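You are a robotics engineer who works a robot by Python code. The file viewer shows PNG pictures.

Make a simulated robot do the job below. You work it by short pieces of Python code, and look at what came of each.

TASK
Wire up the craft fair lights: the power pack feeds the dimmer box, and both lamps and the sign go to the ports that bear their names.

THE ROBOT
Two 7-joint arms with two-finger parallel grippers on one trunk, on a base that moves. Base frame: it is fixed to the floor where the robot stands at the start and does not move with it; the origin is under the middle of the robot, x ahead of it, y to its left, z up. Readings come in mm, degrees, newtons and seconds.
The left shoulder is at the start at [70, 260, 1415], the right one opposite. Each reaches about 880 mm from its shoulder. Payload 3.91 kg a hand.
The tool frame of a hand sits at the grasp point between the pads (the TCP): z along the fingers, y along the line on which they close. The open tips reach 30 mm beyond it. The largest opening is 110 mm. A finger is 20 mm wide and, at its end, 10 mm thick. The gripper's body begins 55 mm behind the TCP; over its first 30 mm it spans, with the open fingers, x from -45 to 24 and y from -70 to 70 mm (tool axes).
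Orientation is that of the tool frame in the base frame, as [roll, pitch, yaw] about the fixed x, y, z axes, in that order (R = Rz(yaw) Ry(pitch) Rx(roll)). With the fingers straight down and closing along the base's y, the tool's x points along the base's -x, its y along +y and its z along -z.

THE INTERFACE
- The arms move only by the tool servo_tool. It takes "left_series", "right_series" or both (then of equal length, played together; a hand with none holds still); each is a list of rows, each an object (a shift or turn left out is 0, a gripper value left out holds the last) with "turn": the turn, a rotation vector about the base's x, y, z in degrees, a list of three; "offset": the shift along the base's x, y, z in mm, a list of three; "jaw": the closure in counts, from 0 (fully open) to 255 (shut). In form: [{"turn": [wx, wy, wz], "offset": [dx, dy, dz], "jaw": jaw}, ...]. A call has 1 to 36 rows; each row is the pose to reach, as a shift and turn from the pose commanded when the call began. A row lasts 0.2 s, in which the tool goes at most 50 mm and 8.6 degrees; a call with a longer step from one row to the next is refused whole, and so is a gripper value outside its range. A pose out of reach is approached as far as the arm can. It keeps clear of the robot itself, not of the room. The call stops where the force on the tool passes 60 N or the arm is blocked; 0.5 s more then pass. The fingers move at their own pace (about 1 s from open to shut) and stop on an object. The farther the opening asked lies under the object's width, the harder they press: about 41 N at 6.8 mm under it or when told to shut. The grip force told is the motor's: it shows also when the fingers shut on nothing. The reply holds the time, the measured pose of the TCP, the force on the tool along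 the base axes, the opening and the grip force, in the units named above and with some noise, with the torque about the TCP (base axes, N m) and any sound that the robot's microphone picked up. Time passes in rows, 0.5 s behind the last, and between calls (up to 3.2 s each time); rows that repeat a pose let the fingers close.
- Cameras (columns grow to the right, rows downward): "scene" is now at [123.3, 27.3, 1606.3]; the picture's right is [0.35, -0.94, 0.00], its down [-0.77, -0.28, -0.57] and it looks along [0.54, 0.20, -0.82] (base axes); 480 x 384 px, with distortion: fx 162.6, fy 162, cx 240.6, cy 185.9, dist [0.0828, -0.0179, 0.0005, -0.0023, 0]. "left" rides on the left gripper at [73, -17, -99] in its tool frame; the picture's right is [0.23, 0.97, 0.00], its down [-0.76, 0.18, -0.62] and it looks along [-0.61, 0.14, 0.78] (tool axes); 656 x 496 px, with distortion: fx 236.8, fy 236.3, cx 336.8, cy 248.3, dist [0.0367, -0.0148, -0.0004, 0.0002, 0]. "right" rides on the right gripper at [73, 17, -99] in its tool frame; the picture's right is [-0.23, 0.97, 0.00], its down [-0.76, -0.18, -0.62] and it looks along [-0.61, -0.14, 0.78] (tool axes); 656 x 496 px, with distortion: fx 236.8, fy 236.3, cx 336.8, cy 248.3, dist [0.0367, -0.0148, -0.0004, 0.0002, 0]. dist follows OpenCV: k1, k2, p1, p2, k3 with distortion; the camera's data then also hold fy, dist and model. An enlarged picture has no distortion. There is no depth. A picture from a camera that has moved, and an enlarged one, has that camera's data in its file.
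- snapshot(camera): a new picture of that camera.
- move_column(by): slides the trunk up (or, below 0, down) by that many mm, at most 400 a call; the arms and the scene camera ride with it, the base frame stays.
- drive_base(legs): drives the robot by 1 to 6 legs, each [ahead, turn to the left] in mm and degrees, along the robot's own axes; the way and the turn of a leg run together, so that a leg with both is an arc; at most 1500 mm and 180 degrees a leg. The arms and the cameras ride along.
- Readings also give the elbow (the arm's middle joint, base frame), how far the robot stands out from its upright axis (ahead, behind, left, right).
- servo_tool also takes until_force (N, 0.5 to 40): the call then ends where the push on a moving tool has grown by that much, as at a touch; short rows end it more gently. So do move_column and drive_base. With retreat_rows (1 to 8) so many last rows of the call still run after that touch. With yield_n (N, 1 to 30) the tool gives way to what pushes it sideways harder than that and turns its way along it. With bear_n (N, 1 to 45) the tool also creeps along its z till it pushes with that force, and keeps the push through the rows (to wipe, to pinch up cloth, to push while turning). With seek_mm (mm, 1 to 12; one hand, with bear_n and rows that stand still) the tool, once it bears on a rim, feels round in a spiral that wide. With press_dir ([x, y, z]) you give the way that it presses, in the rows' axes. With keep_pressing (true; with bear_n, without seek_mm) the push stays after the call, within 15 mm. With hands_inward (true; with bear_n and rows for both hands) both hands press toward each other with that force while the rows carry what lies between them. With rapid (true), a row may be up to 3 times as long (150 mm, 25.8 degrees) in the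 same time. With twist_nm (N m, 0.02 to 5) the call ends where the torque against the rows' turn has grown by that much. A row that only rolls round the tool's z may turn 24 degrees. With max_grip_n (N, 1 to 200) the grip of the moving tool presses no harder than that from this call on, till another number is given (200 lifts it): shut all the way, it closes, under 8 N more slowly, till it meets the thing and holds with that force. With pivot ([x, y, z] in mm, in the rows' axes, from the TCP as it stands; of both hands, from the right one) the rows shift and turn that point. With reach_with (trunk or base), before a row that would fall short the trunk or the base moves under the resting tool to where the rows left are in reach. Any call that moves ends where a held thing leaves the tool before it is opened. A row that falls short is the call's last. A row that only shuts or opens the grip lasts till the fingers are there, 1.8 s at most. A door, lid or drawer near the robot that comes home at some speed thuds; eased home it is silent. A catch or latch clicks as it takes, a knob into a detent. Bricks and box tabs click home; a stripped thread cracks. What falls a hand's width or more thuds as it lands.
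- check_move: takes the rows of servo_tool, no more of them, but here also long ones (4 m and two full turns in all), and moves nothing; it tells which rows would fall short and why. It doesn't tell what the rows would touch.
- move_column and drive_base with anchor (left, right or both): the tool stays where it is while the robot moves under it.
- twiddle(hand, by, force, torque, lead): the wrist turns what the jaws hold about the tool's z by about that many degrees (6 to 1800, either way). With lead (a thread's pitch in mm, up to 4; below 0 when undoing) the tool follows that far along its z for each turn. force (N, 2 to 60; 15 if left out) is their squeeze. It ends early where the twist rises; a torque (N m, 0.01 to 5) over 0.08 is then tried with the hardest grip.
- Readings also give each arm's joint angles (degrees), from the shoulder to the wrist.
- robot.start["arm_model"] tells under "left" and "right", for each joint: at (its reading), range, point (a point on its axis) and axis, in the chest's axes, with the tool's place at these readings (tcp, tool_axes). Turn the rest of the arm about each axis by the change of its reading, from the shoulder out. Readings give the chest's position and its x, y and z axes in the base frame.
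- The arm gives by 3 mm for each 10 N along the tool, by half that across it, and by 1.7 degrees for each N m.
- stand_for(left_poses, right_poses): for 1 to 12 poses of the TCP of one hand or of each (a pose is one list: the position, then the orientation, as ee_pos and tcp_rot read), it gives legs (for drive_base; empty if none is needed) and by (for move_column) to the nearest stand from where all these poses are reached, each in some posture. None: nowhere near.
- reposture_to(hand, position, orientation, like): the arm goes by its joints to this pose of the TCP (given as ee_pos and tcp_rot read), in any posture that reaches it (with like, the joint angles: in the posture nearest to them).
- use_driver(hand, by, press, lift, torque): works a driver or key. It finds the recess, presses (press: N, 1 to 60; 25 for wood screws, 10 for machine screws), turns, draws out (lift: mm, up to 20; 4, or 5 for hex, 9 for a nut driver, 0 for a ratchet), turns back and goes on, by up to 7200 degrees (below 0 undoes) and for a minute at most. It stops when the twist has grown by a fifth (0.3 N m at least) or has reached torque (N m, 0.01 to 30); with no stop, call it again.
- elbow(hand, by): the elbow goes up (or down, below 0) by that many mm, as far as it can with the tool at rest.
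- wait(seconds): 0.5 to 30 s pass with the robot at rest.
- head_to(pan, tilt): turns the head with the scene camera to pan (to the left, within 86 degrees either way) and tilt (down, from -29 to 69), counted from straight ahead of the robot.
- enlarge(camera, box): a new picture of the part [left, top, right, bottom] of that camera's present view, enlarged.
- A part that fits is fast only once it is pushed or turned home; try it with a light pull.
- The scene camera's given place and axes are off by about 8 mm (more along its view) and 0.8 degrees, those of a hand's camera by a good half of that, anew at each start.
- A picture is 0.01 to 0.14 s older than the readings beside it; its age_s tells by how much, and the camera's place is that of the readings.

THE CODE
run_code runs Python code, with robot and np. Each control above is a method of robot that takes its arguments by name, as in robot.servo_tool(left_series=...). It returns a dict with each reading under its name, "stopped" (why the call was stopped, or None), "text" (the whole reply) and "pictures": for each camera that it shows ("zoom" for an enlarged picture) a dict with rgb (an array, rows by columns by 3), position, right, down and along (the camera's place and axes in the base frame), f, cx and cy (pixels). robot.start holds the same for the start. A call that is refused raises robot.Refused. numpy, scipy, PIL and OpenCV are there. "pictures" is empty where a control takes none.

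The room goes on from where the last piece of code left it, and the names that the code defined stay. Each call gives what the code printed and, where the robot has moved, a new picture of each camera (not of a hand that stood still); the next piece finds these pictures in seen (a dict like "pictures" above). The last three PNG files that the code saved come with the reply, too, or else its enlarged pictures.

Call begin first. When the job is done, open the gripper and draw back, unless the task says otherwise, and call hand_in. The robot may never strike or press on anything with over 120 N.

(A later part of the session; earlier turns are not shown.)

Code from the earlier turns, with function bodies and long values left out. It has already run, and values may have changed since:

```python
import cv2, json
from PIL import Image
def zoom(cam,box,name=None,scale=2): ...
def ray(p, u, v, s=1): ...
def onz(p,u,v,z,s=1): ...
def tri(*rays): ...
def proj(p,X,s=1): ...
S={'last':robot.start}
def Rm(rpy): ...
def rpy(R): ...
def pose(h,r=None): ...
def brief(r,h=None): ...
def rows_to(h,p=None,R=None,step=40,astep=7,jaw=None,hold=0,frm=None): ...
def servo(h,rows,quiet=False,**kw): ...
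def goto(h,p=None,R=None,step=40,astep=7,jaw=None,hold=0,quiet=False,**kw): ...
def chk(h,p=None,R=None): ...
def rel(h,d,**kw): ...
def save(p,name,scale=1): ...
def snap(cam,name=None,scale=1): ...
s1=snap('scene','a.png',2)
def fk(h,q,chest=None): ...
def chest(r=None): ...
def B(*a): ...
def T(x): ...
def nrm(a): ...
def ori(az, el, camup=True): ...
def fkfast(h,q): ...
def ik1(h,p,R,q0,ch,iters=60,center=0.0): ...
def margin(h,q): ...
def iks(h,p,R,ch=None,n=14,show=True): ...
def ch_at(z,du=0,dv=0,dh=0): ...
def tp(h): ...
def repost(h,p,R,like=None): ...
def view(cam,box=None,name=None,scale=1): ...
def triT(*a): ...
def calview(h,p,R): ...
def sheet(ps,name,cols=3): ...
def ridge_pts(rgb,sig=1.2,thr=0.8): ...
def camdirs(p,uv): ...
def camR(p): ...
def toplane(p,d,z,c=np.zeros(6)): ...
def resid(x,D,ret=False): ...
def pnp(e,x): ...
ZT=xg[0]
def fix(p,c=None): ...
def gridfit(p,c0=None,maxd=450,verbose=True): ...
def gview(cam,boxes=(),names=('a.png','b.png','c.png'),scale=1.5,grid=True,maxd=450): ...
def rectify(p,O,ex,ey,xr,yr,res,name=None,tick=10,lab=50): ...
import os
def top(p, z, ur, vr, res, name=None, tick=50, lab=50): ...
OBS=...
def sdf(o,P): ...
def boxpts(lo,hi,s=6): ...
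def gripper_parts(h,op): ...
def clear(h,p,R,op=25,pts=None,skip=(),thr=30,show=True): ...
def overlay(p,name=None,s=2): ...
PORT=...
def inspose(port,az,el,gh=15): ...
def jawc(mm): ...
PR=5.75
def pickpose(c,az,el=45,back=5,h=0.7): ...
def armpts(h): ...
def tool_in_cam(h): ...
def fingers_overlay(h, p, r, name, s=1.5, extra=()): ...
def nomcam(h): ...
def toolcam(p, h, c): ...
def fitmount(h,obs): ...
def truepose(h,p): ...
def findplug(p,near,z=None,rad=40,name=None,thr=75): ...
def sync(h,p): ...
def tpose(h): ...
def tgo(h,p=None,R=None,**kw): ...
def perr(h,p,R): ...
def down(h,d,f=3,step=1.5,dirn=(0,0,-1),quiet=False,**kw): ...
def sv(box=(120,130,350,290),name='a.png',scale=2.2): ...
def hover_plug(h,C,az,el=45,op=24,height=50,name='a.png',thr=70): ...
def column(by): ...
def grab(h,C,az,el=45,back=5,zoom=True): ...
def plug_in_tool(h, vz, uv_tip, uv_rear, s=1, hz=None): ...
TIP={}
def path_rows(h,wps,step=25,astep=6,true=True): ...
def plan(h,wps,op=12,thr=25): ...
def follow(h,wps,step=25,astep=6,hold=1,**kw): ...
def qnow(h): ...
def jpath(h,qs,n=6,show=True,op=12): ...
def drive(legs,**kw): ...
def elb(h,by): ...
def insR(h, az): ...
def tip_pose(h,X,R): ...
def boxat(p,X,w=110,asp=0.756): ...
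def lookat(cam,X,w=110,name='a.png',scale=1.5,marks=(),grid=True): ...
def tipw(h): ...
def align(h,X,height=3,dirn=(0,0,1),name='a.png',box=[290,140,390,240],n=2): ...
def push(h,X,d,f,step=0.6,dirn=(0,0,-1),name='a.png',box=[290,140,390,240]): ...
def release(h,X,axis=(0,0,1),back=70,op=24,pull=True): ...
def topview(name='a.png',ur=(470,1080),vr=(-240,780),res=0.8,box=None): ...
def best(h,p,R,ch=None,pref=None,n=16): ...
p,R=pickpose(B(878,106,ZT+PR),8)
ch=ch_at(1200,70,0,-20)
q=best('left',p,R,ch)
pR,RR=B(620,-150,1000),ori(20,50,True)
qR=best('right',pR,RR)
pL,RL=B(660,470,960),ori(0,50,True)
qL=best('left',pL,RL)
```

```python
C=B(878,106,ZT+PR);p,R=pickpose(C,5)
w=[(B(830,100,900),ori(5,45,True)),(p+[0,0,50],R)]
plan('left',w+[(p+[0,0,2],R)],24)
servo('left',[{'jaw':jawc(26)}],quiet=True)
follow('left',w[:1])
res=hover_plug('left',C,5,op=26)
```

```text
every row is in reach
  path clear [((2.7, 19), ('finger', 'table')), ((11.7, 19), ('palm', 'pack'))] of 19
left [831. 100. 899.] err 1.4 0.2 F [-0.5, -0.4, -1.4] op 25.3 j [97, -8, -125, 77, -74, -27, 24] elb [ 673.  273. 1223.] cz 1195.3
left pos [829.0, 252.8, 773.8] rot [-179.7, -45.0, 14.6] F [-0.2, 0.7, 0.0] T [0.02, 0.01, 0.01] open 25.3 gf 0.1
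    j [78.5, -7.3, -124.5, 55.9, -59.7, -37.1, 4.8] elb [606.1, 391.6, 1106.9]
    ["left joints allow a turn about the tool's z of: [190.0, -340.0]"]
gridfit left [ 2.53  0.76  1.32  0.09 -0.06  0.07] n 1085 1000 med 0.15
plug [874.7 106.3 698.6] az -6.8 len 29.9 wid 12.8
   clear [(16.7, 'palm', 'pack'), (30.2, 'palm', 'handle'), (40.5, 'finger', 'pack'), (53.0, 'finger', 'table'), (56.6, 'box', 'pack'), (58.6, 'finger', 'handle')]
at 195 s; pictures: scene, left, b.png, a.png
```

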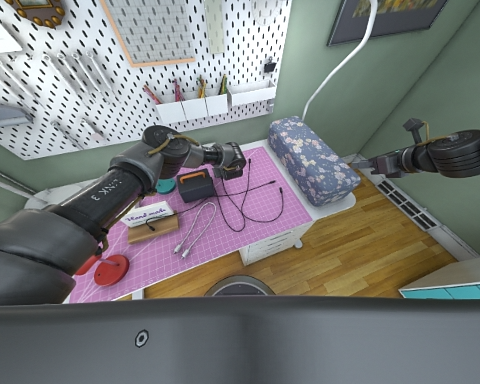

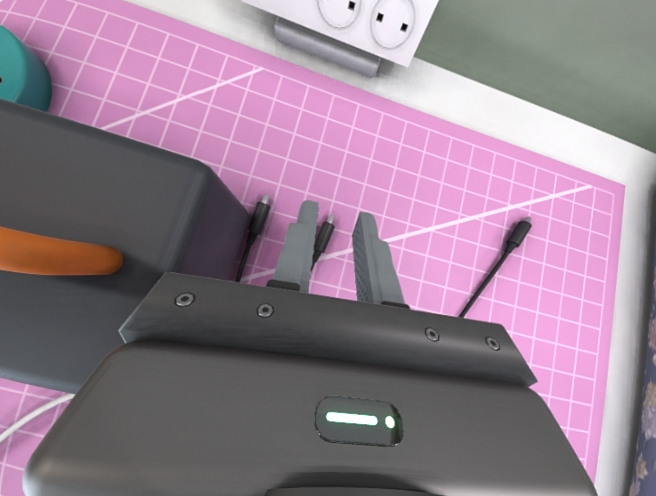

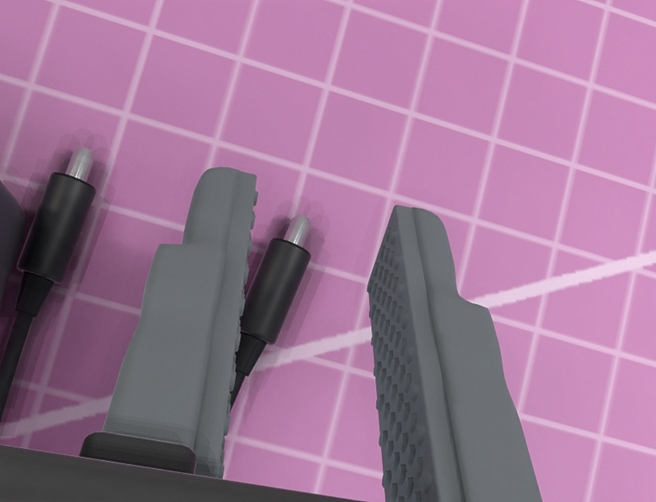

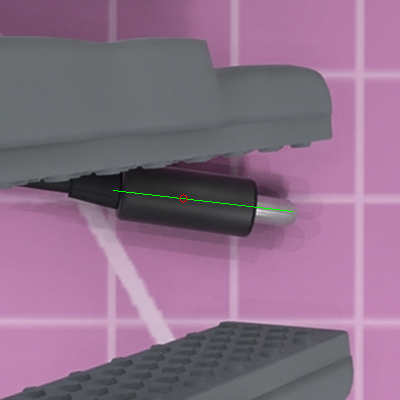

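```python
C=B(874.7,106.0,ZT+PR);clear('left',*pickpose(C,3))
v,vz=grab('left',C,3)
r=servo('left',[{'offset':(B(-2,-1,6)*i).tolist()} for i in range(1,9)])
gb=view('left',[290,160,390,260],'b.png',1)
```

```text
clear [(0.7, 'finger', 'table'), (10.2, 'palm', 'pack'), (27.1, 'palm', 'handle')]
gridfit left [1.34 1.01 0.37 0.17 0.04 0.06] n 1321 1242 med 0.12
  err(table frame) [ 0.1 -0.3 -2.5] [-0.1 -0.  -0.1]
touch: True [1.1, -1.1, 1.0]
  err(table frame) [-0.6 -1.7  0.5] [ 0.  -0.   0.6]
left pos [824.3, 253.6, 721.5] rot [179.9, -44.8, 13.6] F [1.0, 0.3, -0.5] T [0.05, -0.02, 0.02] open 10.5 gf 41.2
    j [71.9, -7.3, -124.4, 49.5, -51.7, -39.5, -3.2] elb [592.3, 393.5, 1066.0]
    ["left joints allow a turn about the tool's z of: [180.0, -330.0]"]
gridfit left [ 1.23  0.95  0.71  0.14 -0.06  0.05] n 1328 1223 med 0.11
left pos [809.3, 242.0, 770.3] rot [179.8, -44.8, 13.7] F [0.1, 0.5, -0.2] T [0.0, -0.01, 0.01] open 10.5 gf 41.0
    j [76.7, -5.9, -119.1, 59.3, -61.9, -42.8, 3.5] elb [606.2, 398.3, 1096.1]
    ["left joints allow a turn about the tool's z of: [190.0, -340.0]"]
at 203 s; pictures: scene, left, a.png, b.png
```

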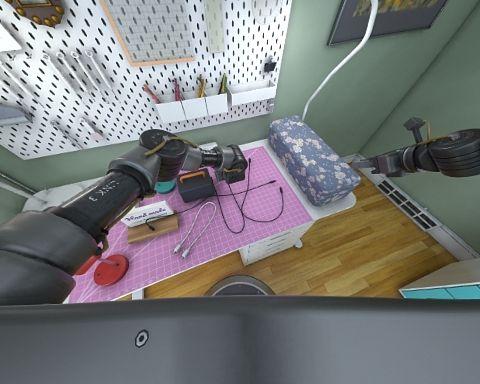

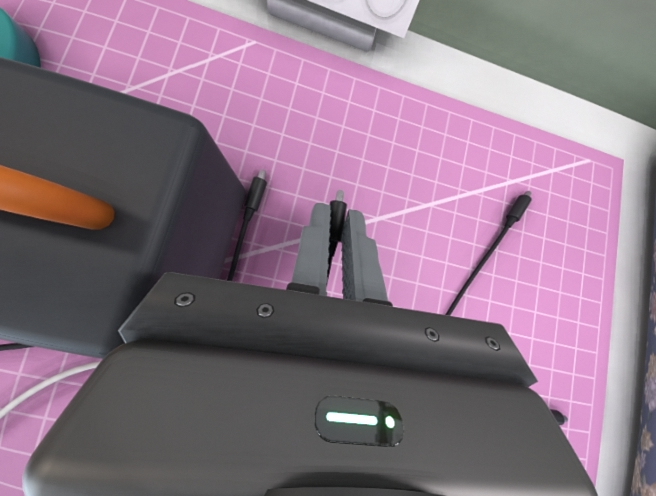

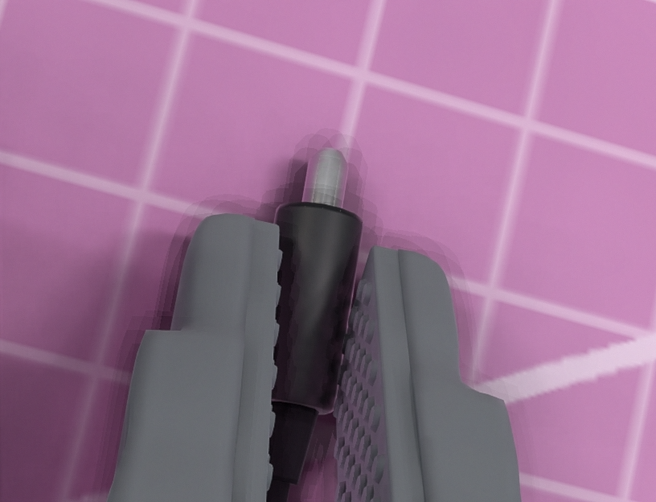

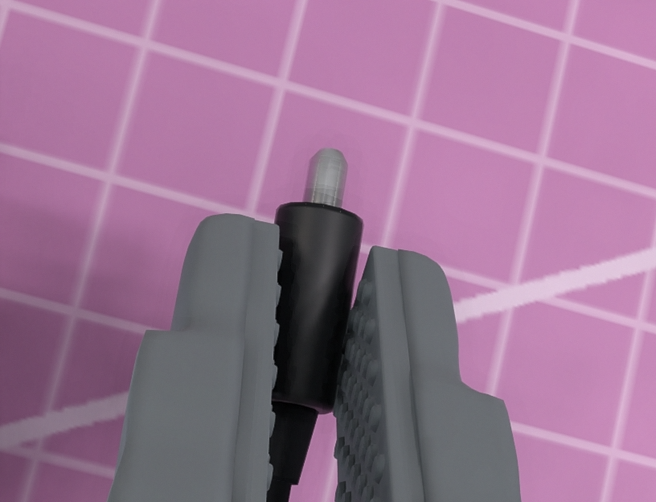

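```python
tip,ax=plug_in_tool('left',vz,(330,150),(282,483));print(tip,ax)
TIP['left']=(tip*[1,0,1],nrm(ax*[1,0,1]))
w=[(B(760,105,1000),ori(0,40,True)),(B(745,105,1150),ori(-15,25,True))]
plan('left',w)
follow('left',w,step=15,hold=0)
column(210)
s_=view('scene',None,'a.png',2)
```

```text
[14.07 -0.36 46.11] [ 0.71 -0.03  0.71]
every row is in reach
  path clear [] of 20
left [760. 105. 999.] err 1.3 0.1 F [1.2, 0.3, 0.5] op 10.5 j [117, -14, -129, 103, -76, -20, 46] elb [ 620.  253. 1342.] cz 1197.8
left [ 744.  106. 1151.] err 1.3 0.2 F [0.4, 0.6, 0.9] op 10.5 j [137, -10, -126, 119, -73, -27, 43] elb [ 564.  295. 1457.] cz 1197.4
chest [ 194.  252. 1406.] L [ 745.  105. 1359.] R [ 523. -297. 1210.] None
at 213 s; pictures: scene, right, left, a.png
```

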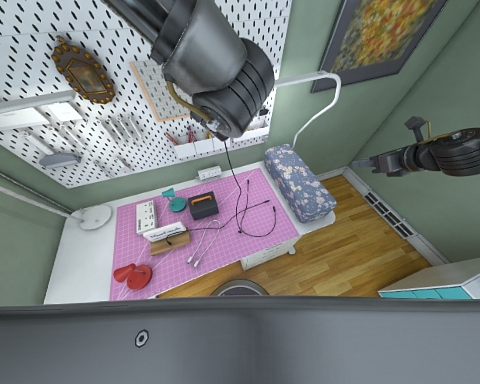

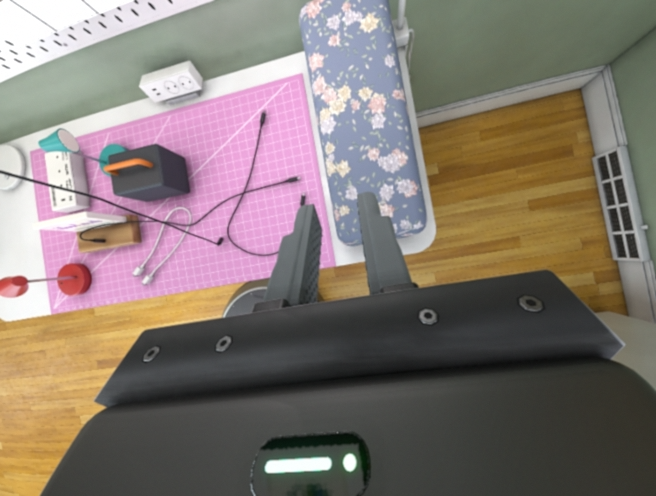

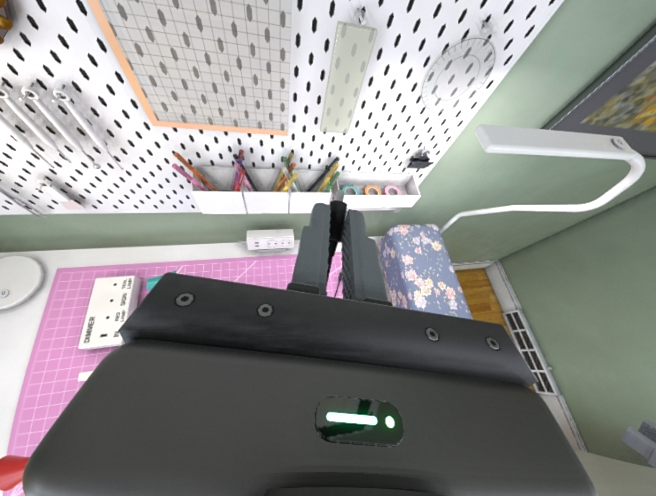

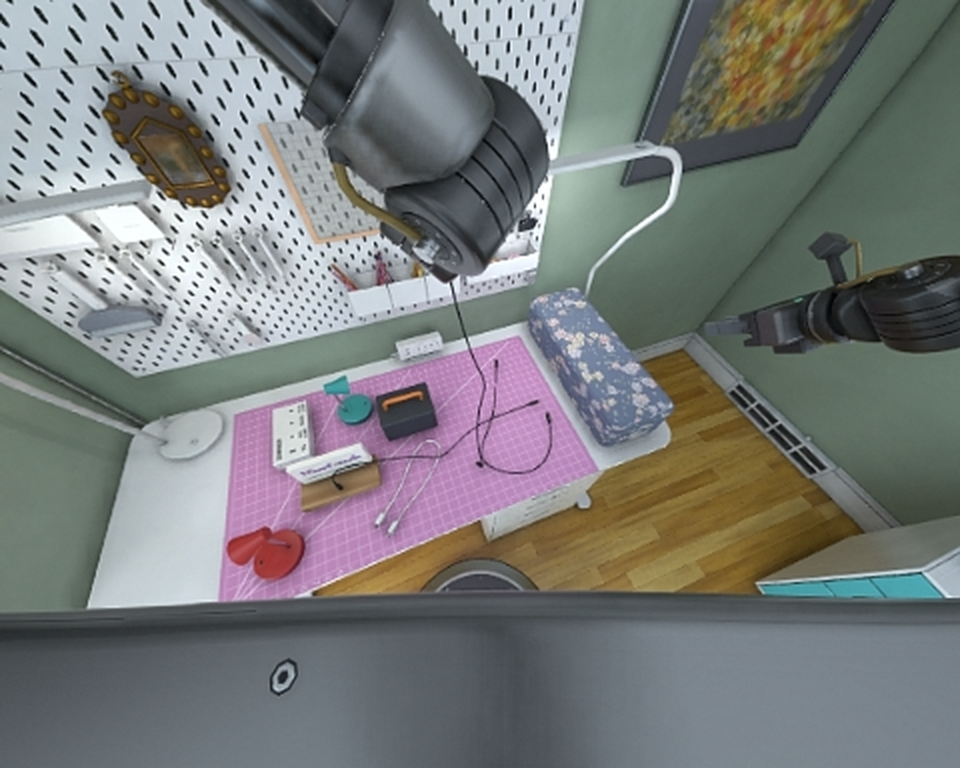

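```python
z=view('right',[130,170,290,290],'a.png',1.5)
z2=view('scene',[190,170,290,250],'b.png',2)
```

```text
at 216 s; pictures: a.png, b.png
```

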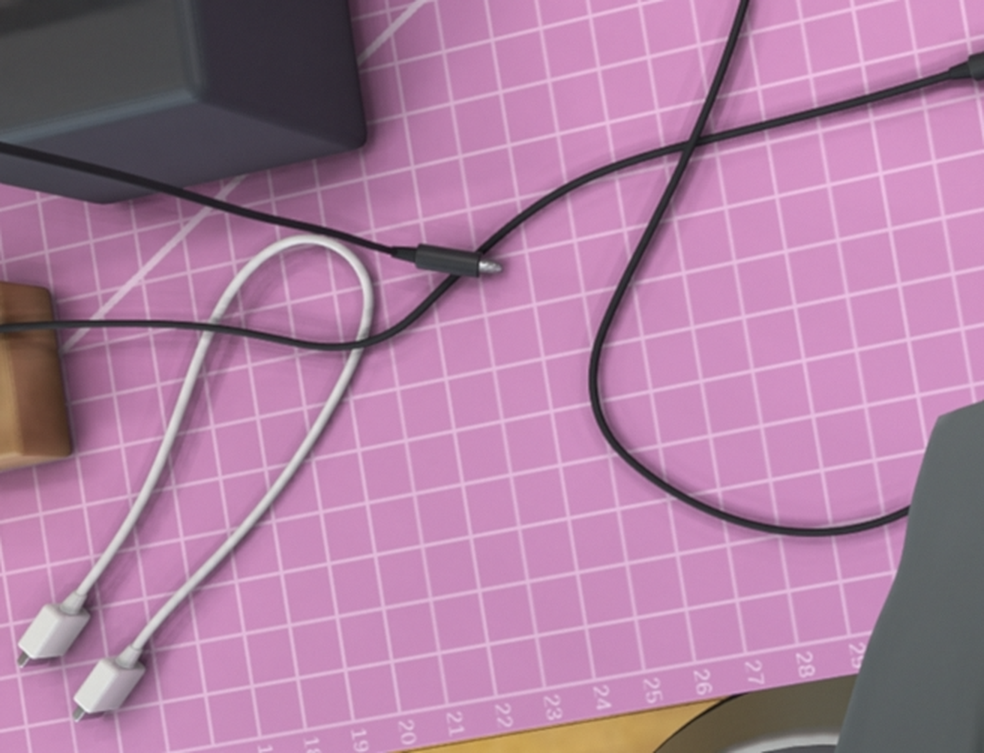

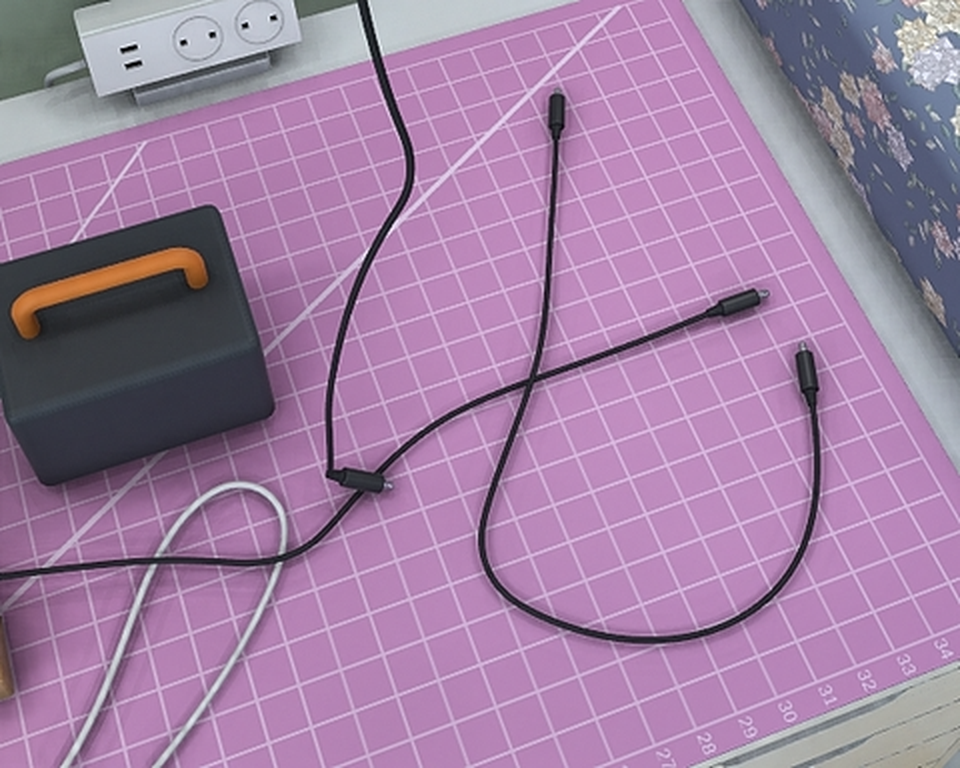

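```python
print(triT(ray(fix(z),500,267,1.5),ray(fix(z2),392,487,2)))
w=[(B(700,150,1530),ori(-25,15,True))]
plan('left',w)
follow('left',w,step=12,hold=1)
r=robot.wait(seconds=5);S['last']=r
z=view('right',None,'a.png',1.5)
z2=view('scene',None,'b.png',2)
```

```text
(array([702.1, 120.8, 694.7]), array([0.3, 0.3]))
every row is in reach
  path clear [] of 9
left [ 701.  152. 1531.] err 2.3 0.4 F [-0.1, 0.5, -0.2] op 10.5 j [157, 7, -115, 130, -70, -25, 29] elb [ 502.  437. 1751.] cz 1408.5
at 225 s; pictures: scene, left, a.png, b.png
```

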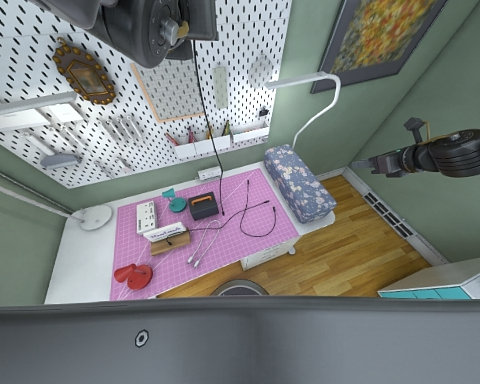

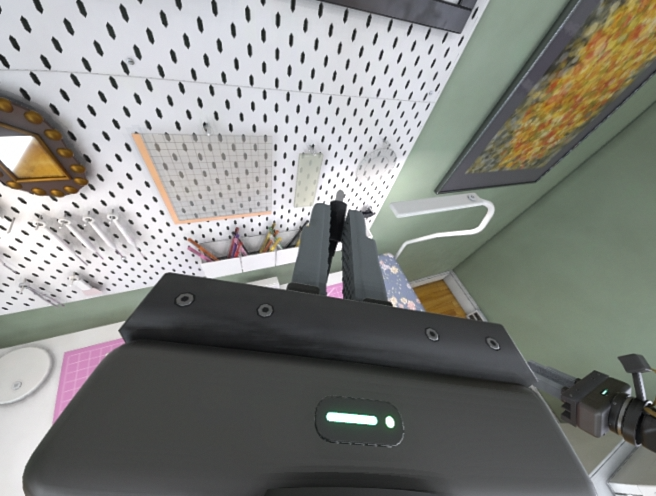

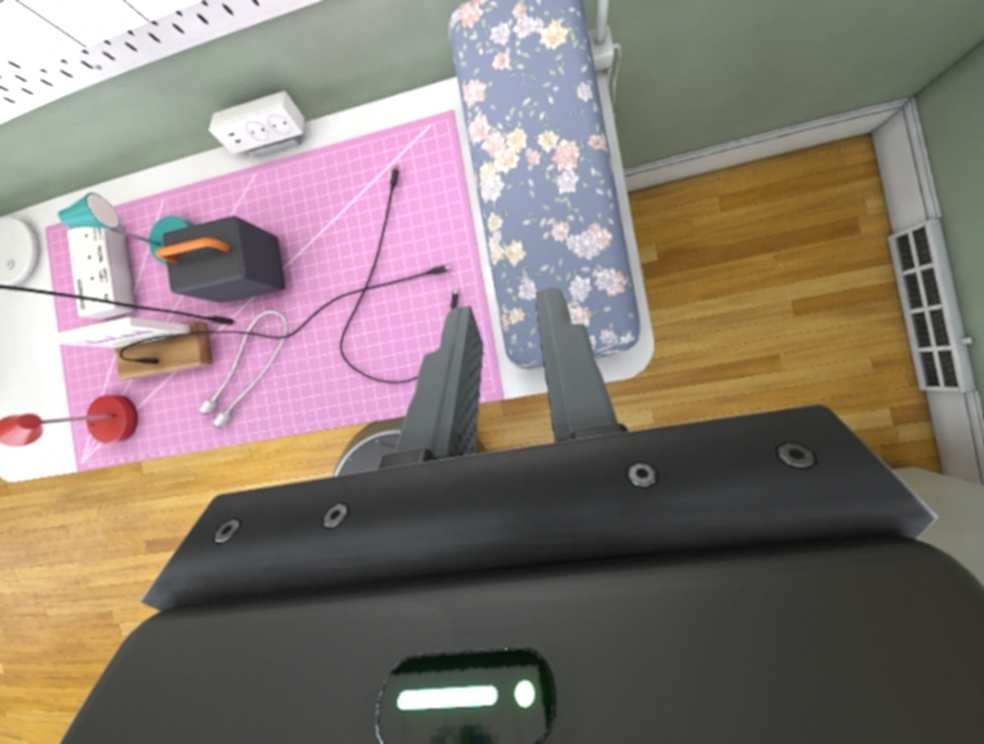

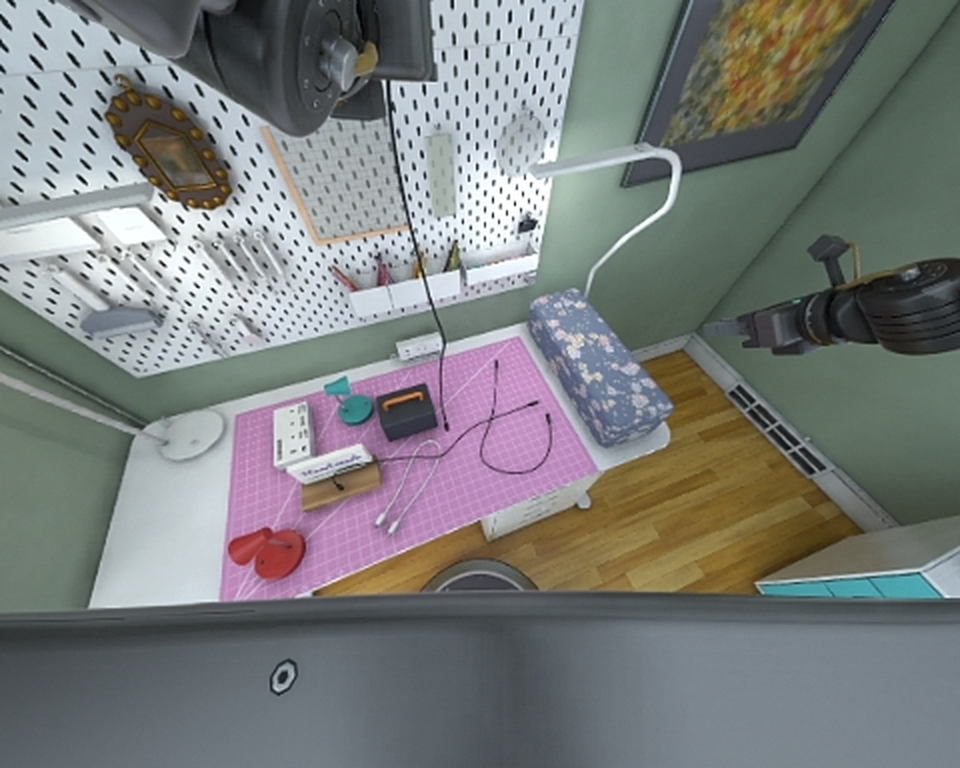

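```python
print(triT(ray(fix(z),234,322,1.5),ray(fix(z2),447,430,2)))
follow('left',[(B(700,170,1590),ori(-25,10,True))],step=10)
drive([[0,20]])
w=[(B(740,520,1590),ori(-5,5,True)),(B(780,720,1590),ori(10,5,True))]
plan('left',w+[(B(790,720,1400),ori(10,10,True))])
```

```text
(array([683.5, 161.8, 839.9]), array([1., 1.]))
left [ 699.  169. 1591.] err 1.2 0.3 F [-0.6, 0.4, 0.3] op 10.4 j [161, 13, -112, 128, -70, -23, 21] elb [ 494.  481. 1761.] cz 1408.3
chest [ 195.  250. 1408.] hd -0.1 L [ 697.  345. 1589.] R [ 688. -153. 1210.] None
every row is in reach
  path clear [] of 30
at 229 s; pictures: scene, right, left
```

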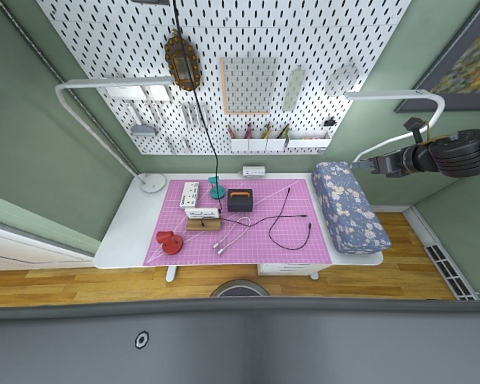

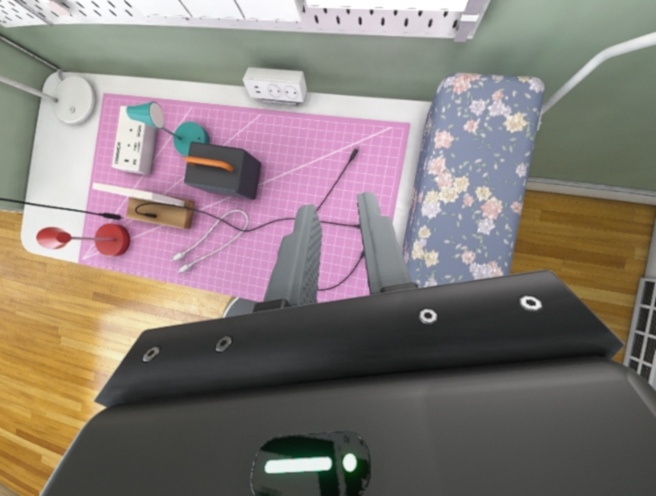

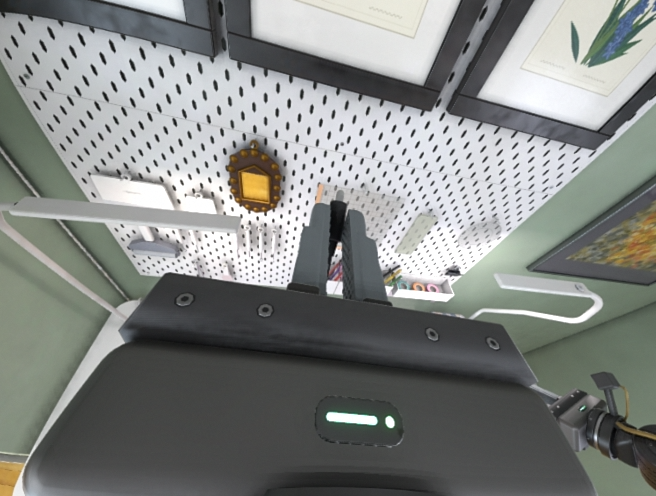

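```python
a=fix(dict(seen['left'],cam='left'));b=fix(dict(seen['scene'],cam='scene'))
e1=triT(ray(a,240,224),ray(b,173,79));e2=triT(ray(a,16,207),ray(b,66,84));print(e1,e2)
OBS['barL']=('cap',e1[0],e2[0],25,25)
w=[(B(740,520,1590),ori(-5,5,True)),(B(780,720,1590),ori(10,5,True))]
plan('left',w+[(B(790,720,1400),ori(10,10,True))],thr=100)
follow('left',w,step=10,astep=3)
r=robot.wait(seconds=6);S['last']=r
z2=view('scene',[80,120,220,270],'a.png',2)
```

```text
(array([ 928.3,  463.7, 1358.2]), array([0.1, 0.1])) (array([ 924.2,  800.8, 1332.9]), array([0.4, 0.4]))
every row is in reach
  path clear [((89.4, 30), ('finger', 'barL'))] of 30
left [ 741.  523. 1590.] err 3.4 0.1 F [0.0, 0.5, -0.8] op 10.4 j [151, 48, -111, 130, -63, -35, -16] elb [ 408.  776. 1644.] cz 1409.2
left [ 780.  719. 1591.] err 1.3 0.2 F [0.2, -0.4, 0.4] op 10.4 j [149, 67, -114, 114, -56, -35, -46] elb [ 369.  848. 1553.] cz 1407.1
at 249 s; pictures: scene, left, a.png
```

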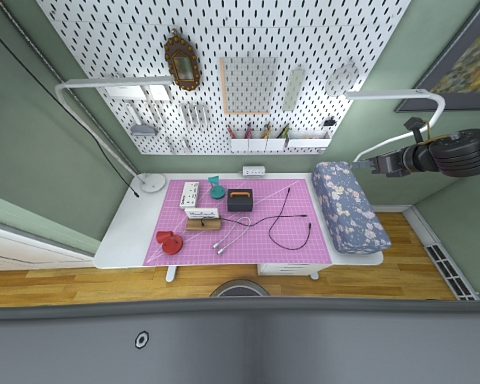

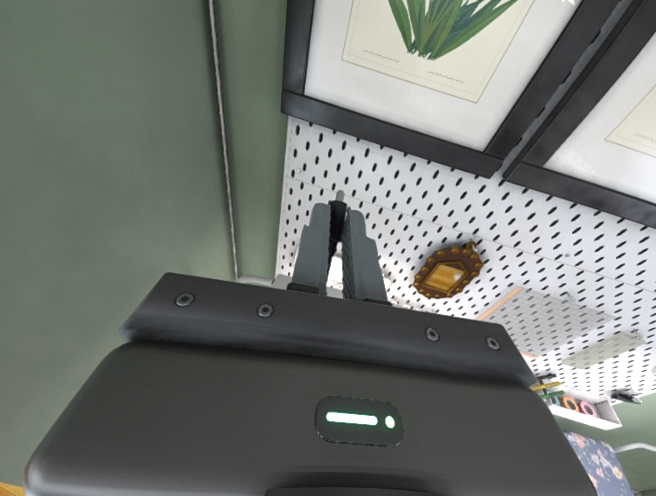

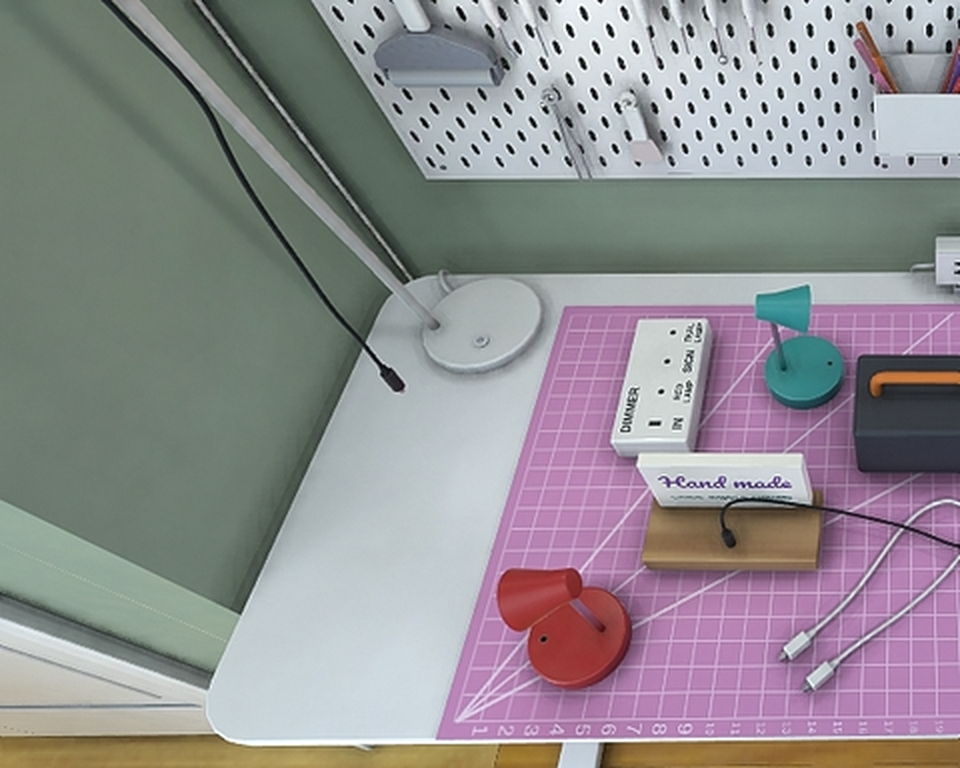

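```python
follow('left',[(B(800,680,1590),ori(0,10,True))],step=8,astep=3)
r=robot.wait(seconds=3);S['last']=r
column(-200)
RS=insR('left',-80);port=B(PORT['red'])
pH=tip_pose('left',port+B(0,60,100),RS)
qg=best('left',pH,RS);print(qnow('left'))
jp=jpath('left',[qg],6)
```

```text
left [ 797.  681. 1591.] err 3.3 0.4 F [0.3, 0.2, 0.4] op 10.4 j [148, 64, -114, 110, -51, -22, -50] elb [ 378.  839. 1565.] cz 1407.1
chest [ 196.  252. 1208.] L [ 799.  682. 1391.] R [ 688. -152. 1011.] None
  best margin 33 [ 33.  84. -56.  97. -51.  34.  24.] elbow [ 318.  885. 1162.]
[ 148.3   64.  -114.2  109.6  -50.7  -22.4  -50. ]
[ 821.  672. 1265.] az -9 el 25 plug dir [0.95 0.12 0.29] elb [ 407.  849. 1312.] []
[ 811.  670. 1147.] az -21 el 37 plug dir [ 0.98  0.19 -0.06] elb [ 414.  858. 1259.] []
[ 773.  675. 1044.] az -36 el 45 plug dir [ 0.88  0.22 -0.43] elb [ 402.  866. 1213.] []
[717. 686. 960.] az -53 el 49 plug dir [ 0.65  0.19 -0.73] elb [ 377.  874. 1180.] []
[649. 702. 900.] az -68 el 48 plug dir [ 0.34  0.12 -0.93] elb [ 346.  880. 1163.] []
[576. 721. 862.] az -80 el 45 plug dir [ 0. -0. -1.] elb [ 318.  885. 1162.] []
at 261 s; pictures: scene, right, left
```

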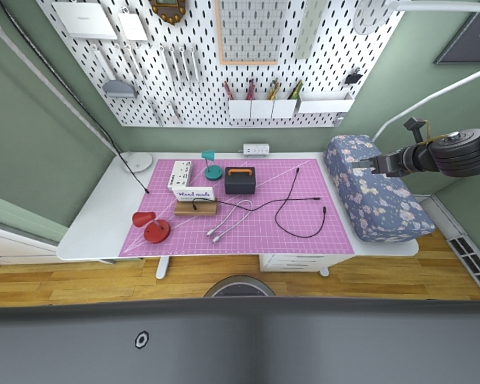

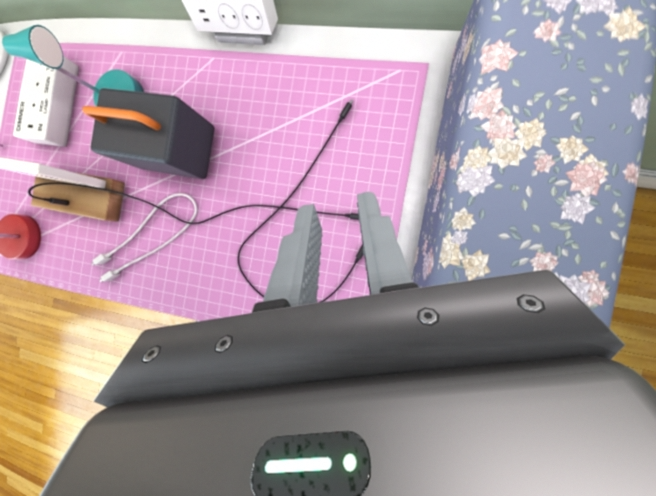

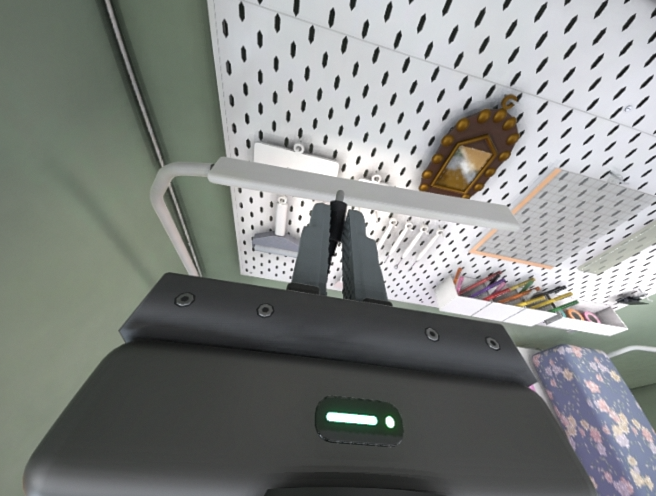

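```python
Ps=[[780,672,1365],[700,700,1280],[640,770,1190],[590,820,1090],[560,800,990],[570,740,900]]
Rs=[None,jp[0][1],jp[1][1],jp[2][1],jp[4][1],jp[5][1]]
w=[(B(p),R) for p,R in zip(Ps,Rs)]
plan('left',w,thr=60)
follow('left',w[:3],step=10,astep=3,hold=0)
z2=view('scene',[80,120,220,270],'a.png',2)
```

```text
every row is in reach
  path clear [((20.6, 31), ('wrist', 'lwall')), ((34.3, 23), ('cam', 'lwall'))] of 37
left [ 780.  672. 1363.] err 1.7 0.1 F [-0.1, 0.3, -0.2] op 10.4 j [148, 67, -114, 117, -52, -26, -47] elb [ 368.  848. 1352.] cz 1208.7
left [ 700.  700. 1280.] err 0.3 0.4 F [0.1, -0.2, 0.4] op 10.4 j [151, 81, -110, 124, -65, -7, -32] elb [ 318.  881. 1279.] cz 1208.7
left [ 640.  769. 1190.] err 0.7 0.5 F [0.6, -0.4, -0.9] op 10.4 j [149, 95, -107, 117, -77, 11, -32] elb [ 272.  888. 1201.] cz 1208.7
at 271 s; pictures: scene, left, a.png
```

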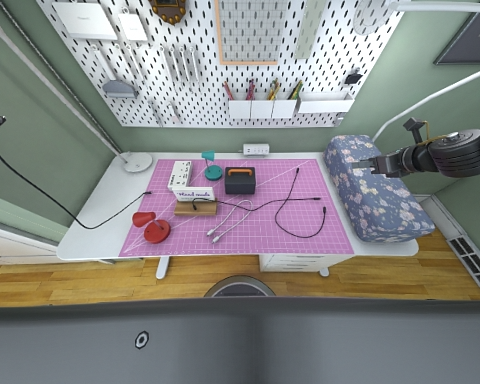

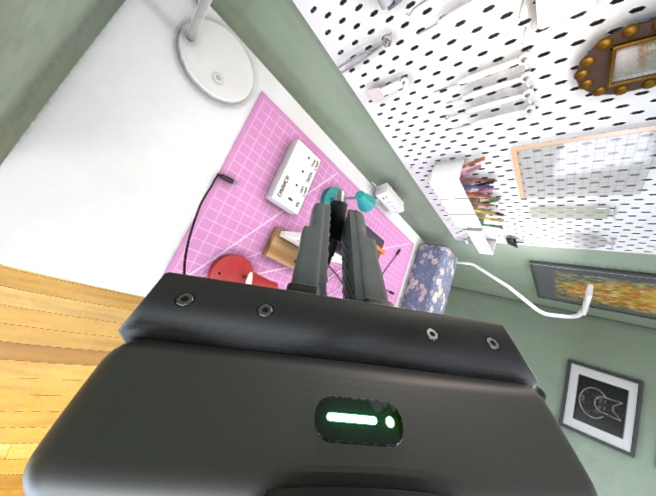

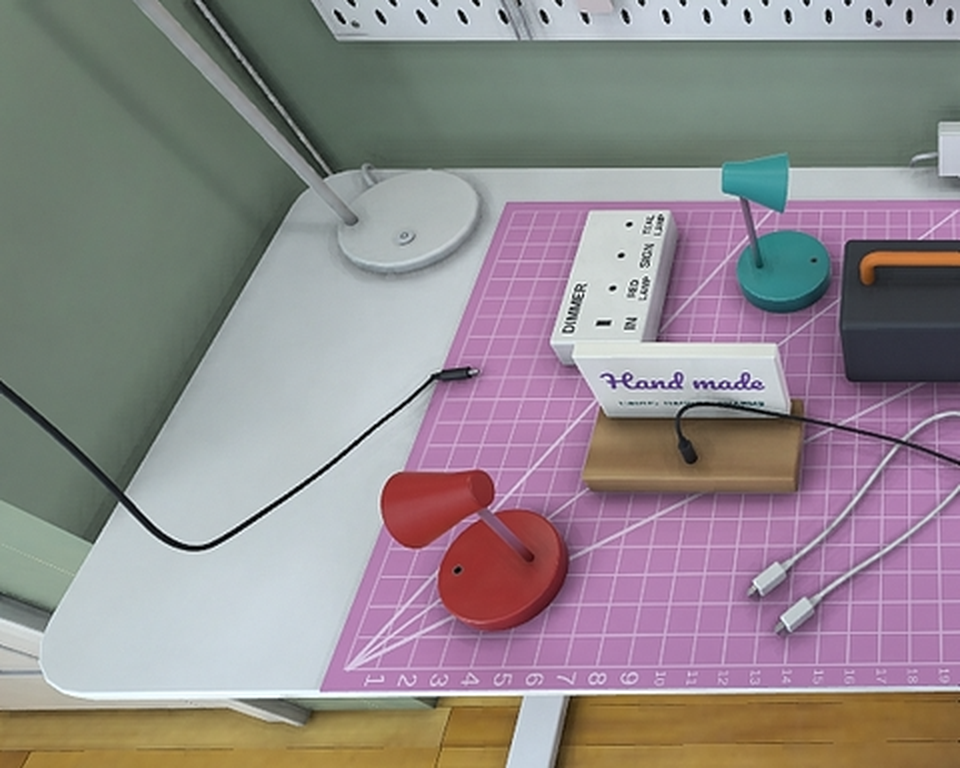

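```python
r=robot.head_to(pan=60,tilt=50);S['last']=r
sl=fix(view('scene',None,'a.png',2.5))
```

```text
at 273 s; pictures: scene, a.png
```

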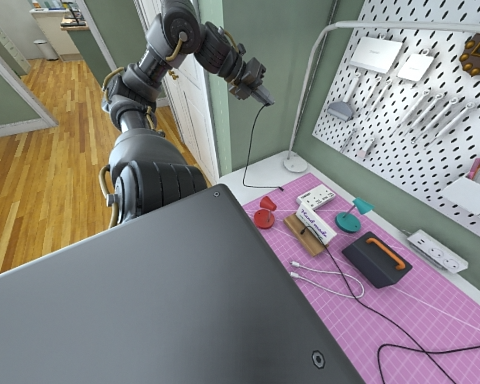

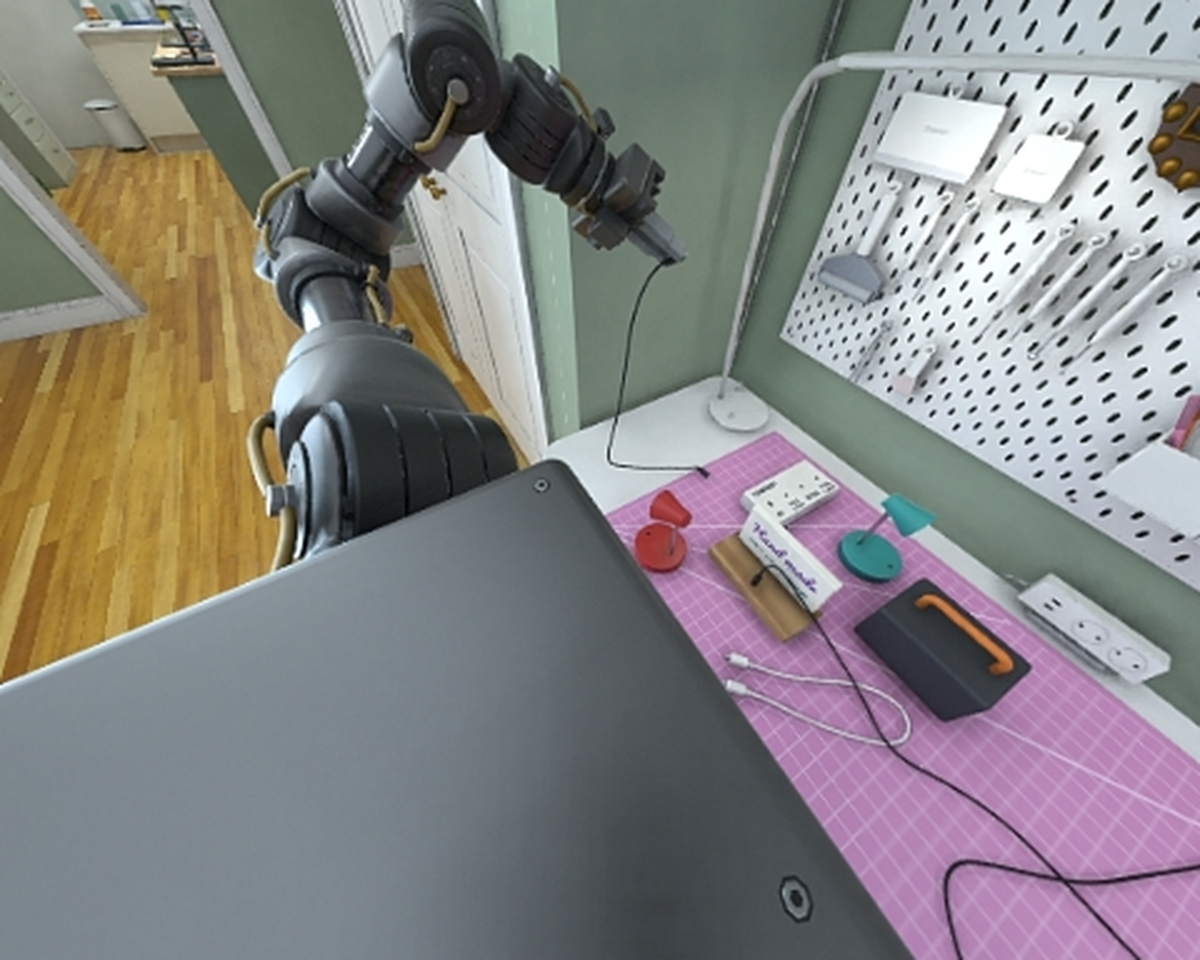

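```python
def hdir(p,u,v,s):
    o,d=ray(p,u,v,s);return np.array([o[0],o[1],0]),nrm([d[0],d[1],0])
s1['cam']='scene';s1f=fix(s1)
print('outer corner',triT(hdir(sl,578,400,2.5),hdir(s1f,533,320,2)),triT(hdir(sl,560,60,2.5),hdir(s1f,566,40,2)))
print('table left edge',T(onz(sl,600,423,ZT-2,2.5)),T(onz(sl,690,385,ZT-2,2.5)))
print('white lamp stem',triT(ray(sl,722,395,2.5),ray(fix(z2),352,218,2)))
r=robot.head_to(pan=10,tilt=55);S['last']=r
```

```text
outer corner (array([581.4, 913.5,   0. ]), array([0., 0.])) (array([ 631.1, 1006.6,    0. ]), array([0., 0.]))
table left edge [671.91 975.14 690.86] [965.96 977.43 690.86]
white lamp stem (array([993.9, 884.3, 707.8]), array([1.5, 1.5]))
at 274 s; pictures: scene
```

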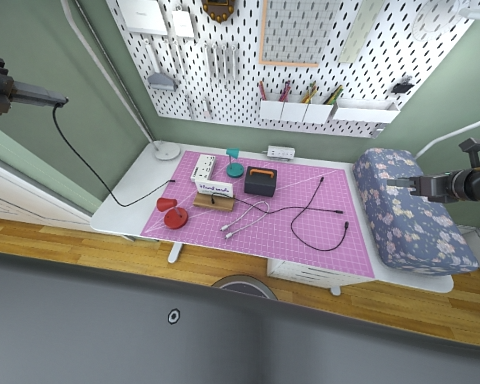

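```python
OBS['lwall']=('box',[580,985,0],[1200,2000,3000]);OBS['table']=('box',[487,-470,660],[1090,976,ZT])
w=[(B(650,810,1080),jp[2][1]),(B(630,800,980),jp[4][1]),(B(590,750,880),jp[5][1]),(tip_pose('left',port+B(-3,35,30),RS),RS),(tip_pose('left',port+[0,0,14],RS),RS)]
plan('left',w+[(tip_pose('left',port+[0,0,-10],RS),RS)],thr=60)
follow('left',w[:3],step=10,astep=3,hold=0)
z2=view('scene',[80,130,220,270],'a.png',2)
```

```text
every row is in reach
  path clear [((4.7, 30), ('finger', 'redbase')), ((15.3, 14), ('wrist', 'lwall')), ((30.8, 30), ('finger', 'table')), ((35.3, 14), ('cam', 'lwall')), ((42.1, 28), ('box', 'redshade')), ((42.8, 28), ('finger', 'redshade'))] of 30
left [ 651.  810. 1082.] err 2.1 0.2 F [-0.1, -0.7, -0.8] op 10.4 j [136, 95, -116, 100, -69, 20, -31] elb [ 273.  888. 1198.] cz 1208.7
left [630. 801. 978.] err 1.9 0.2 F [-0.5, 0.0, 0.3] op 10.5 j [118, 85, -126, 86, -63, 41, 0] elb [ 325.  884. 1222.] cz 1208.7
left [590. 749. 881.] err 1.4 0.2 F [0.1, -0.2, 0.4] op 10.5 j [96, 83, -124, 92, -45, 42, 25] elb [ 336.  884. 1200.] cz 1209.1
at 284 s; pictures: scene, left, a.png
```

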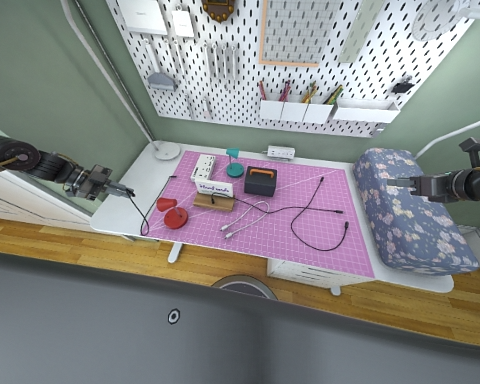

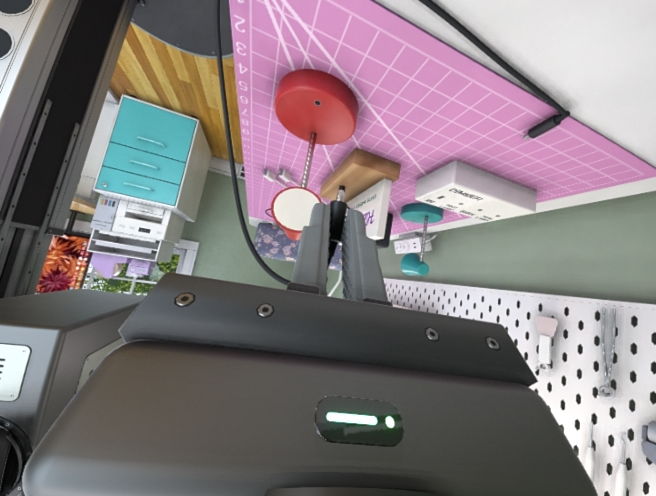

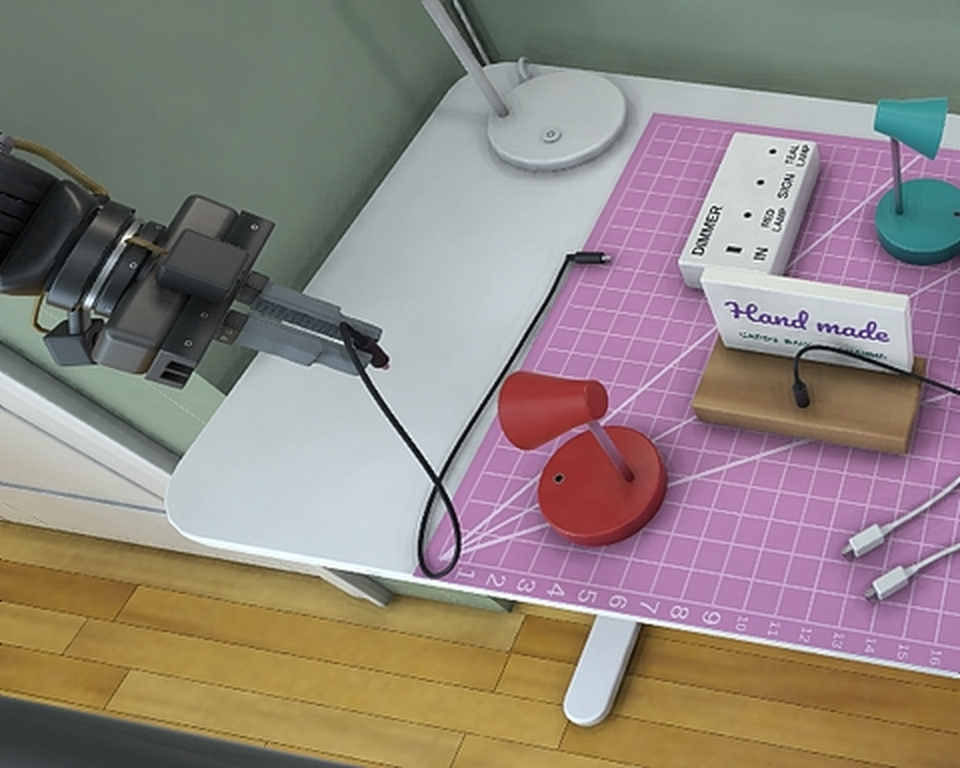

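```python
v,=gview('left');sync('left',v)
follow('left',w[3:],step=10,astep=3,hold=1)
def check_port(h,X,name='a.png',box=[280,120,400,240]):
    v,vz=gview(h,[box],['t_.png'],1.5);sync(h,v);os.remove('t_.png');t,a=tipw(h);print(' tip-port',T(t-X).round(2),'axis',T(a).round(3))
    im=cv2.resize(vz['rgb'],None,fx=1.5,fy=1.5,interpolation=cv2.INTER_CUBIC).copy()
    for m in (X,t):
        uv=proj(vz,m,1.5);print('mark',uv.round(1));cv2.drawMarker(im,tuple(uv.round().astype(int).tolist()),(0,255,0),cv2.MARKER_CROSS,9,1)
    Image.fromarray(im).save(name);return vz
vz=check_port('left',port)
t,a=tipw('left');sz=lookat('scene',t+[0,0,10],50,'b.png',2,marks=[port,t,t-37*a])
```

```text
gridfit left [ 0.45 -0.97 -0.9  -0.09 -0.05  0.04] n 401 386 med 0.16
left [575. 696. 792.] err 1.5 0.6 F [-0.1, -0.4, -0.2] op 10.5 j [78, 77, -125, 95, -22, 33, 32] elb [ 370.  876. 1168.] cz 1209.1
left [577. 660. 775.] err 1.6 0.2 F [0.9, -0.2, 0.1] op 10.5 j [74, 74, -124, 98, -17, 28, 35] elb [ 384.  870. 1155.] cz 1209.1
gridfit left [ 0.98 -1.17 -0.75 -0.03  0.02 -0.1 ] n 409 427 med 0.12
 tip-port [-1.13 -0.81 13.49] axis [ 0. -0. -1.]
mark [530.5 320.8]
mark [497.9 437.5]
mark [513.7 431.6]
mark [494.3 412. ]
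mark [433.6 340.8]
at 288 s; pictures: scene, left, a.png, b.png
```

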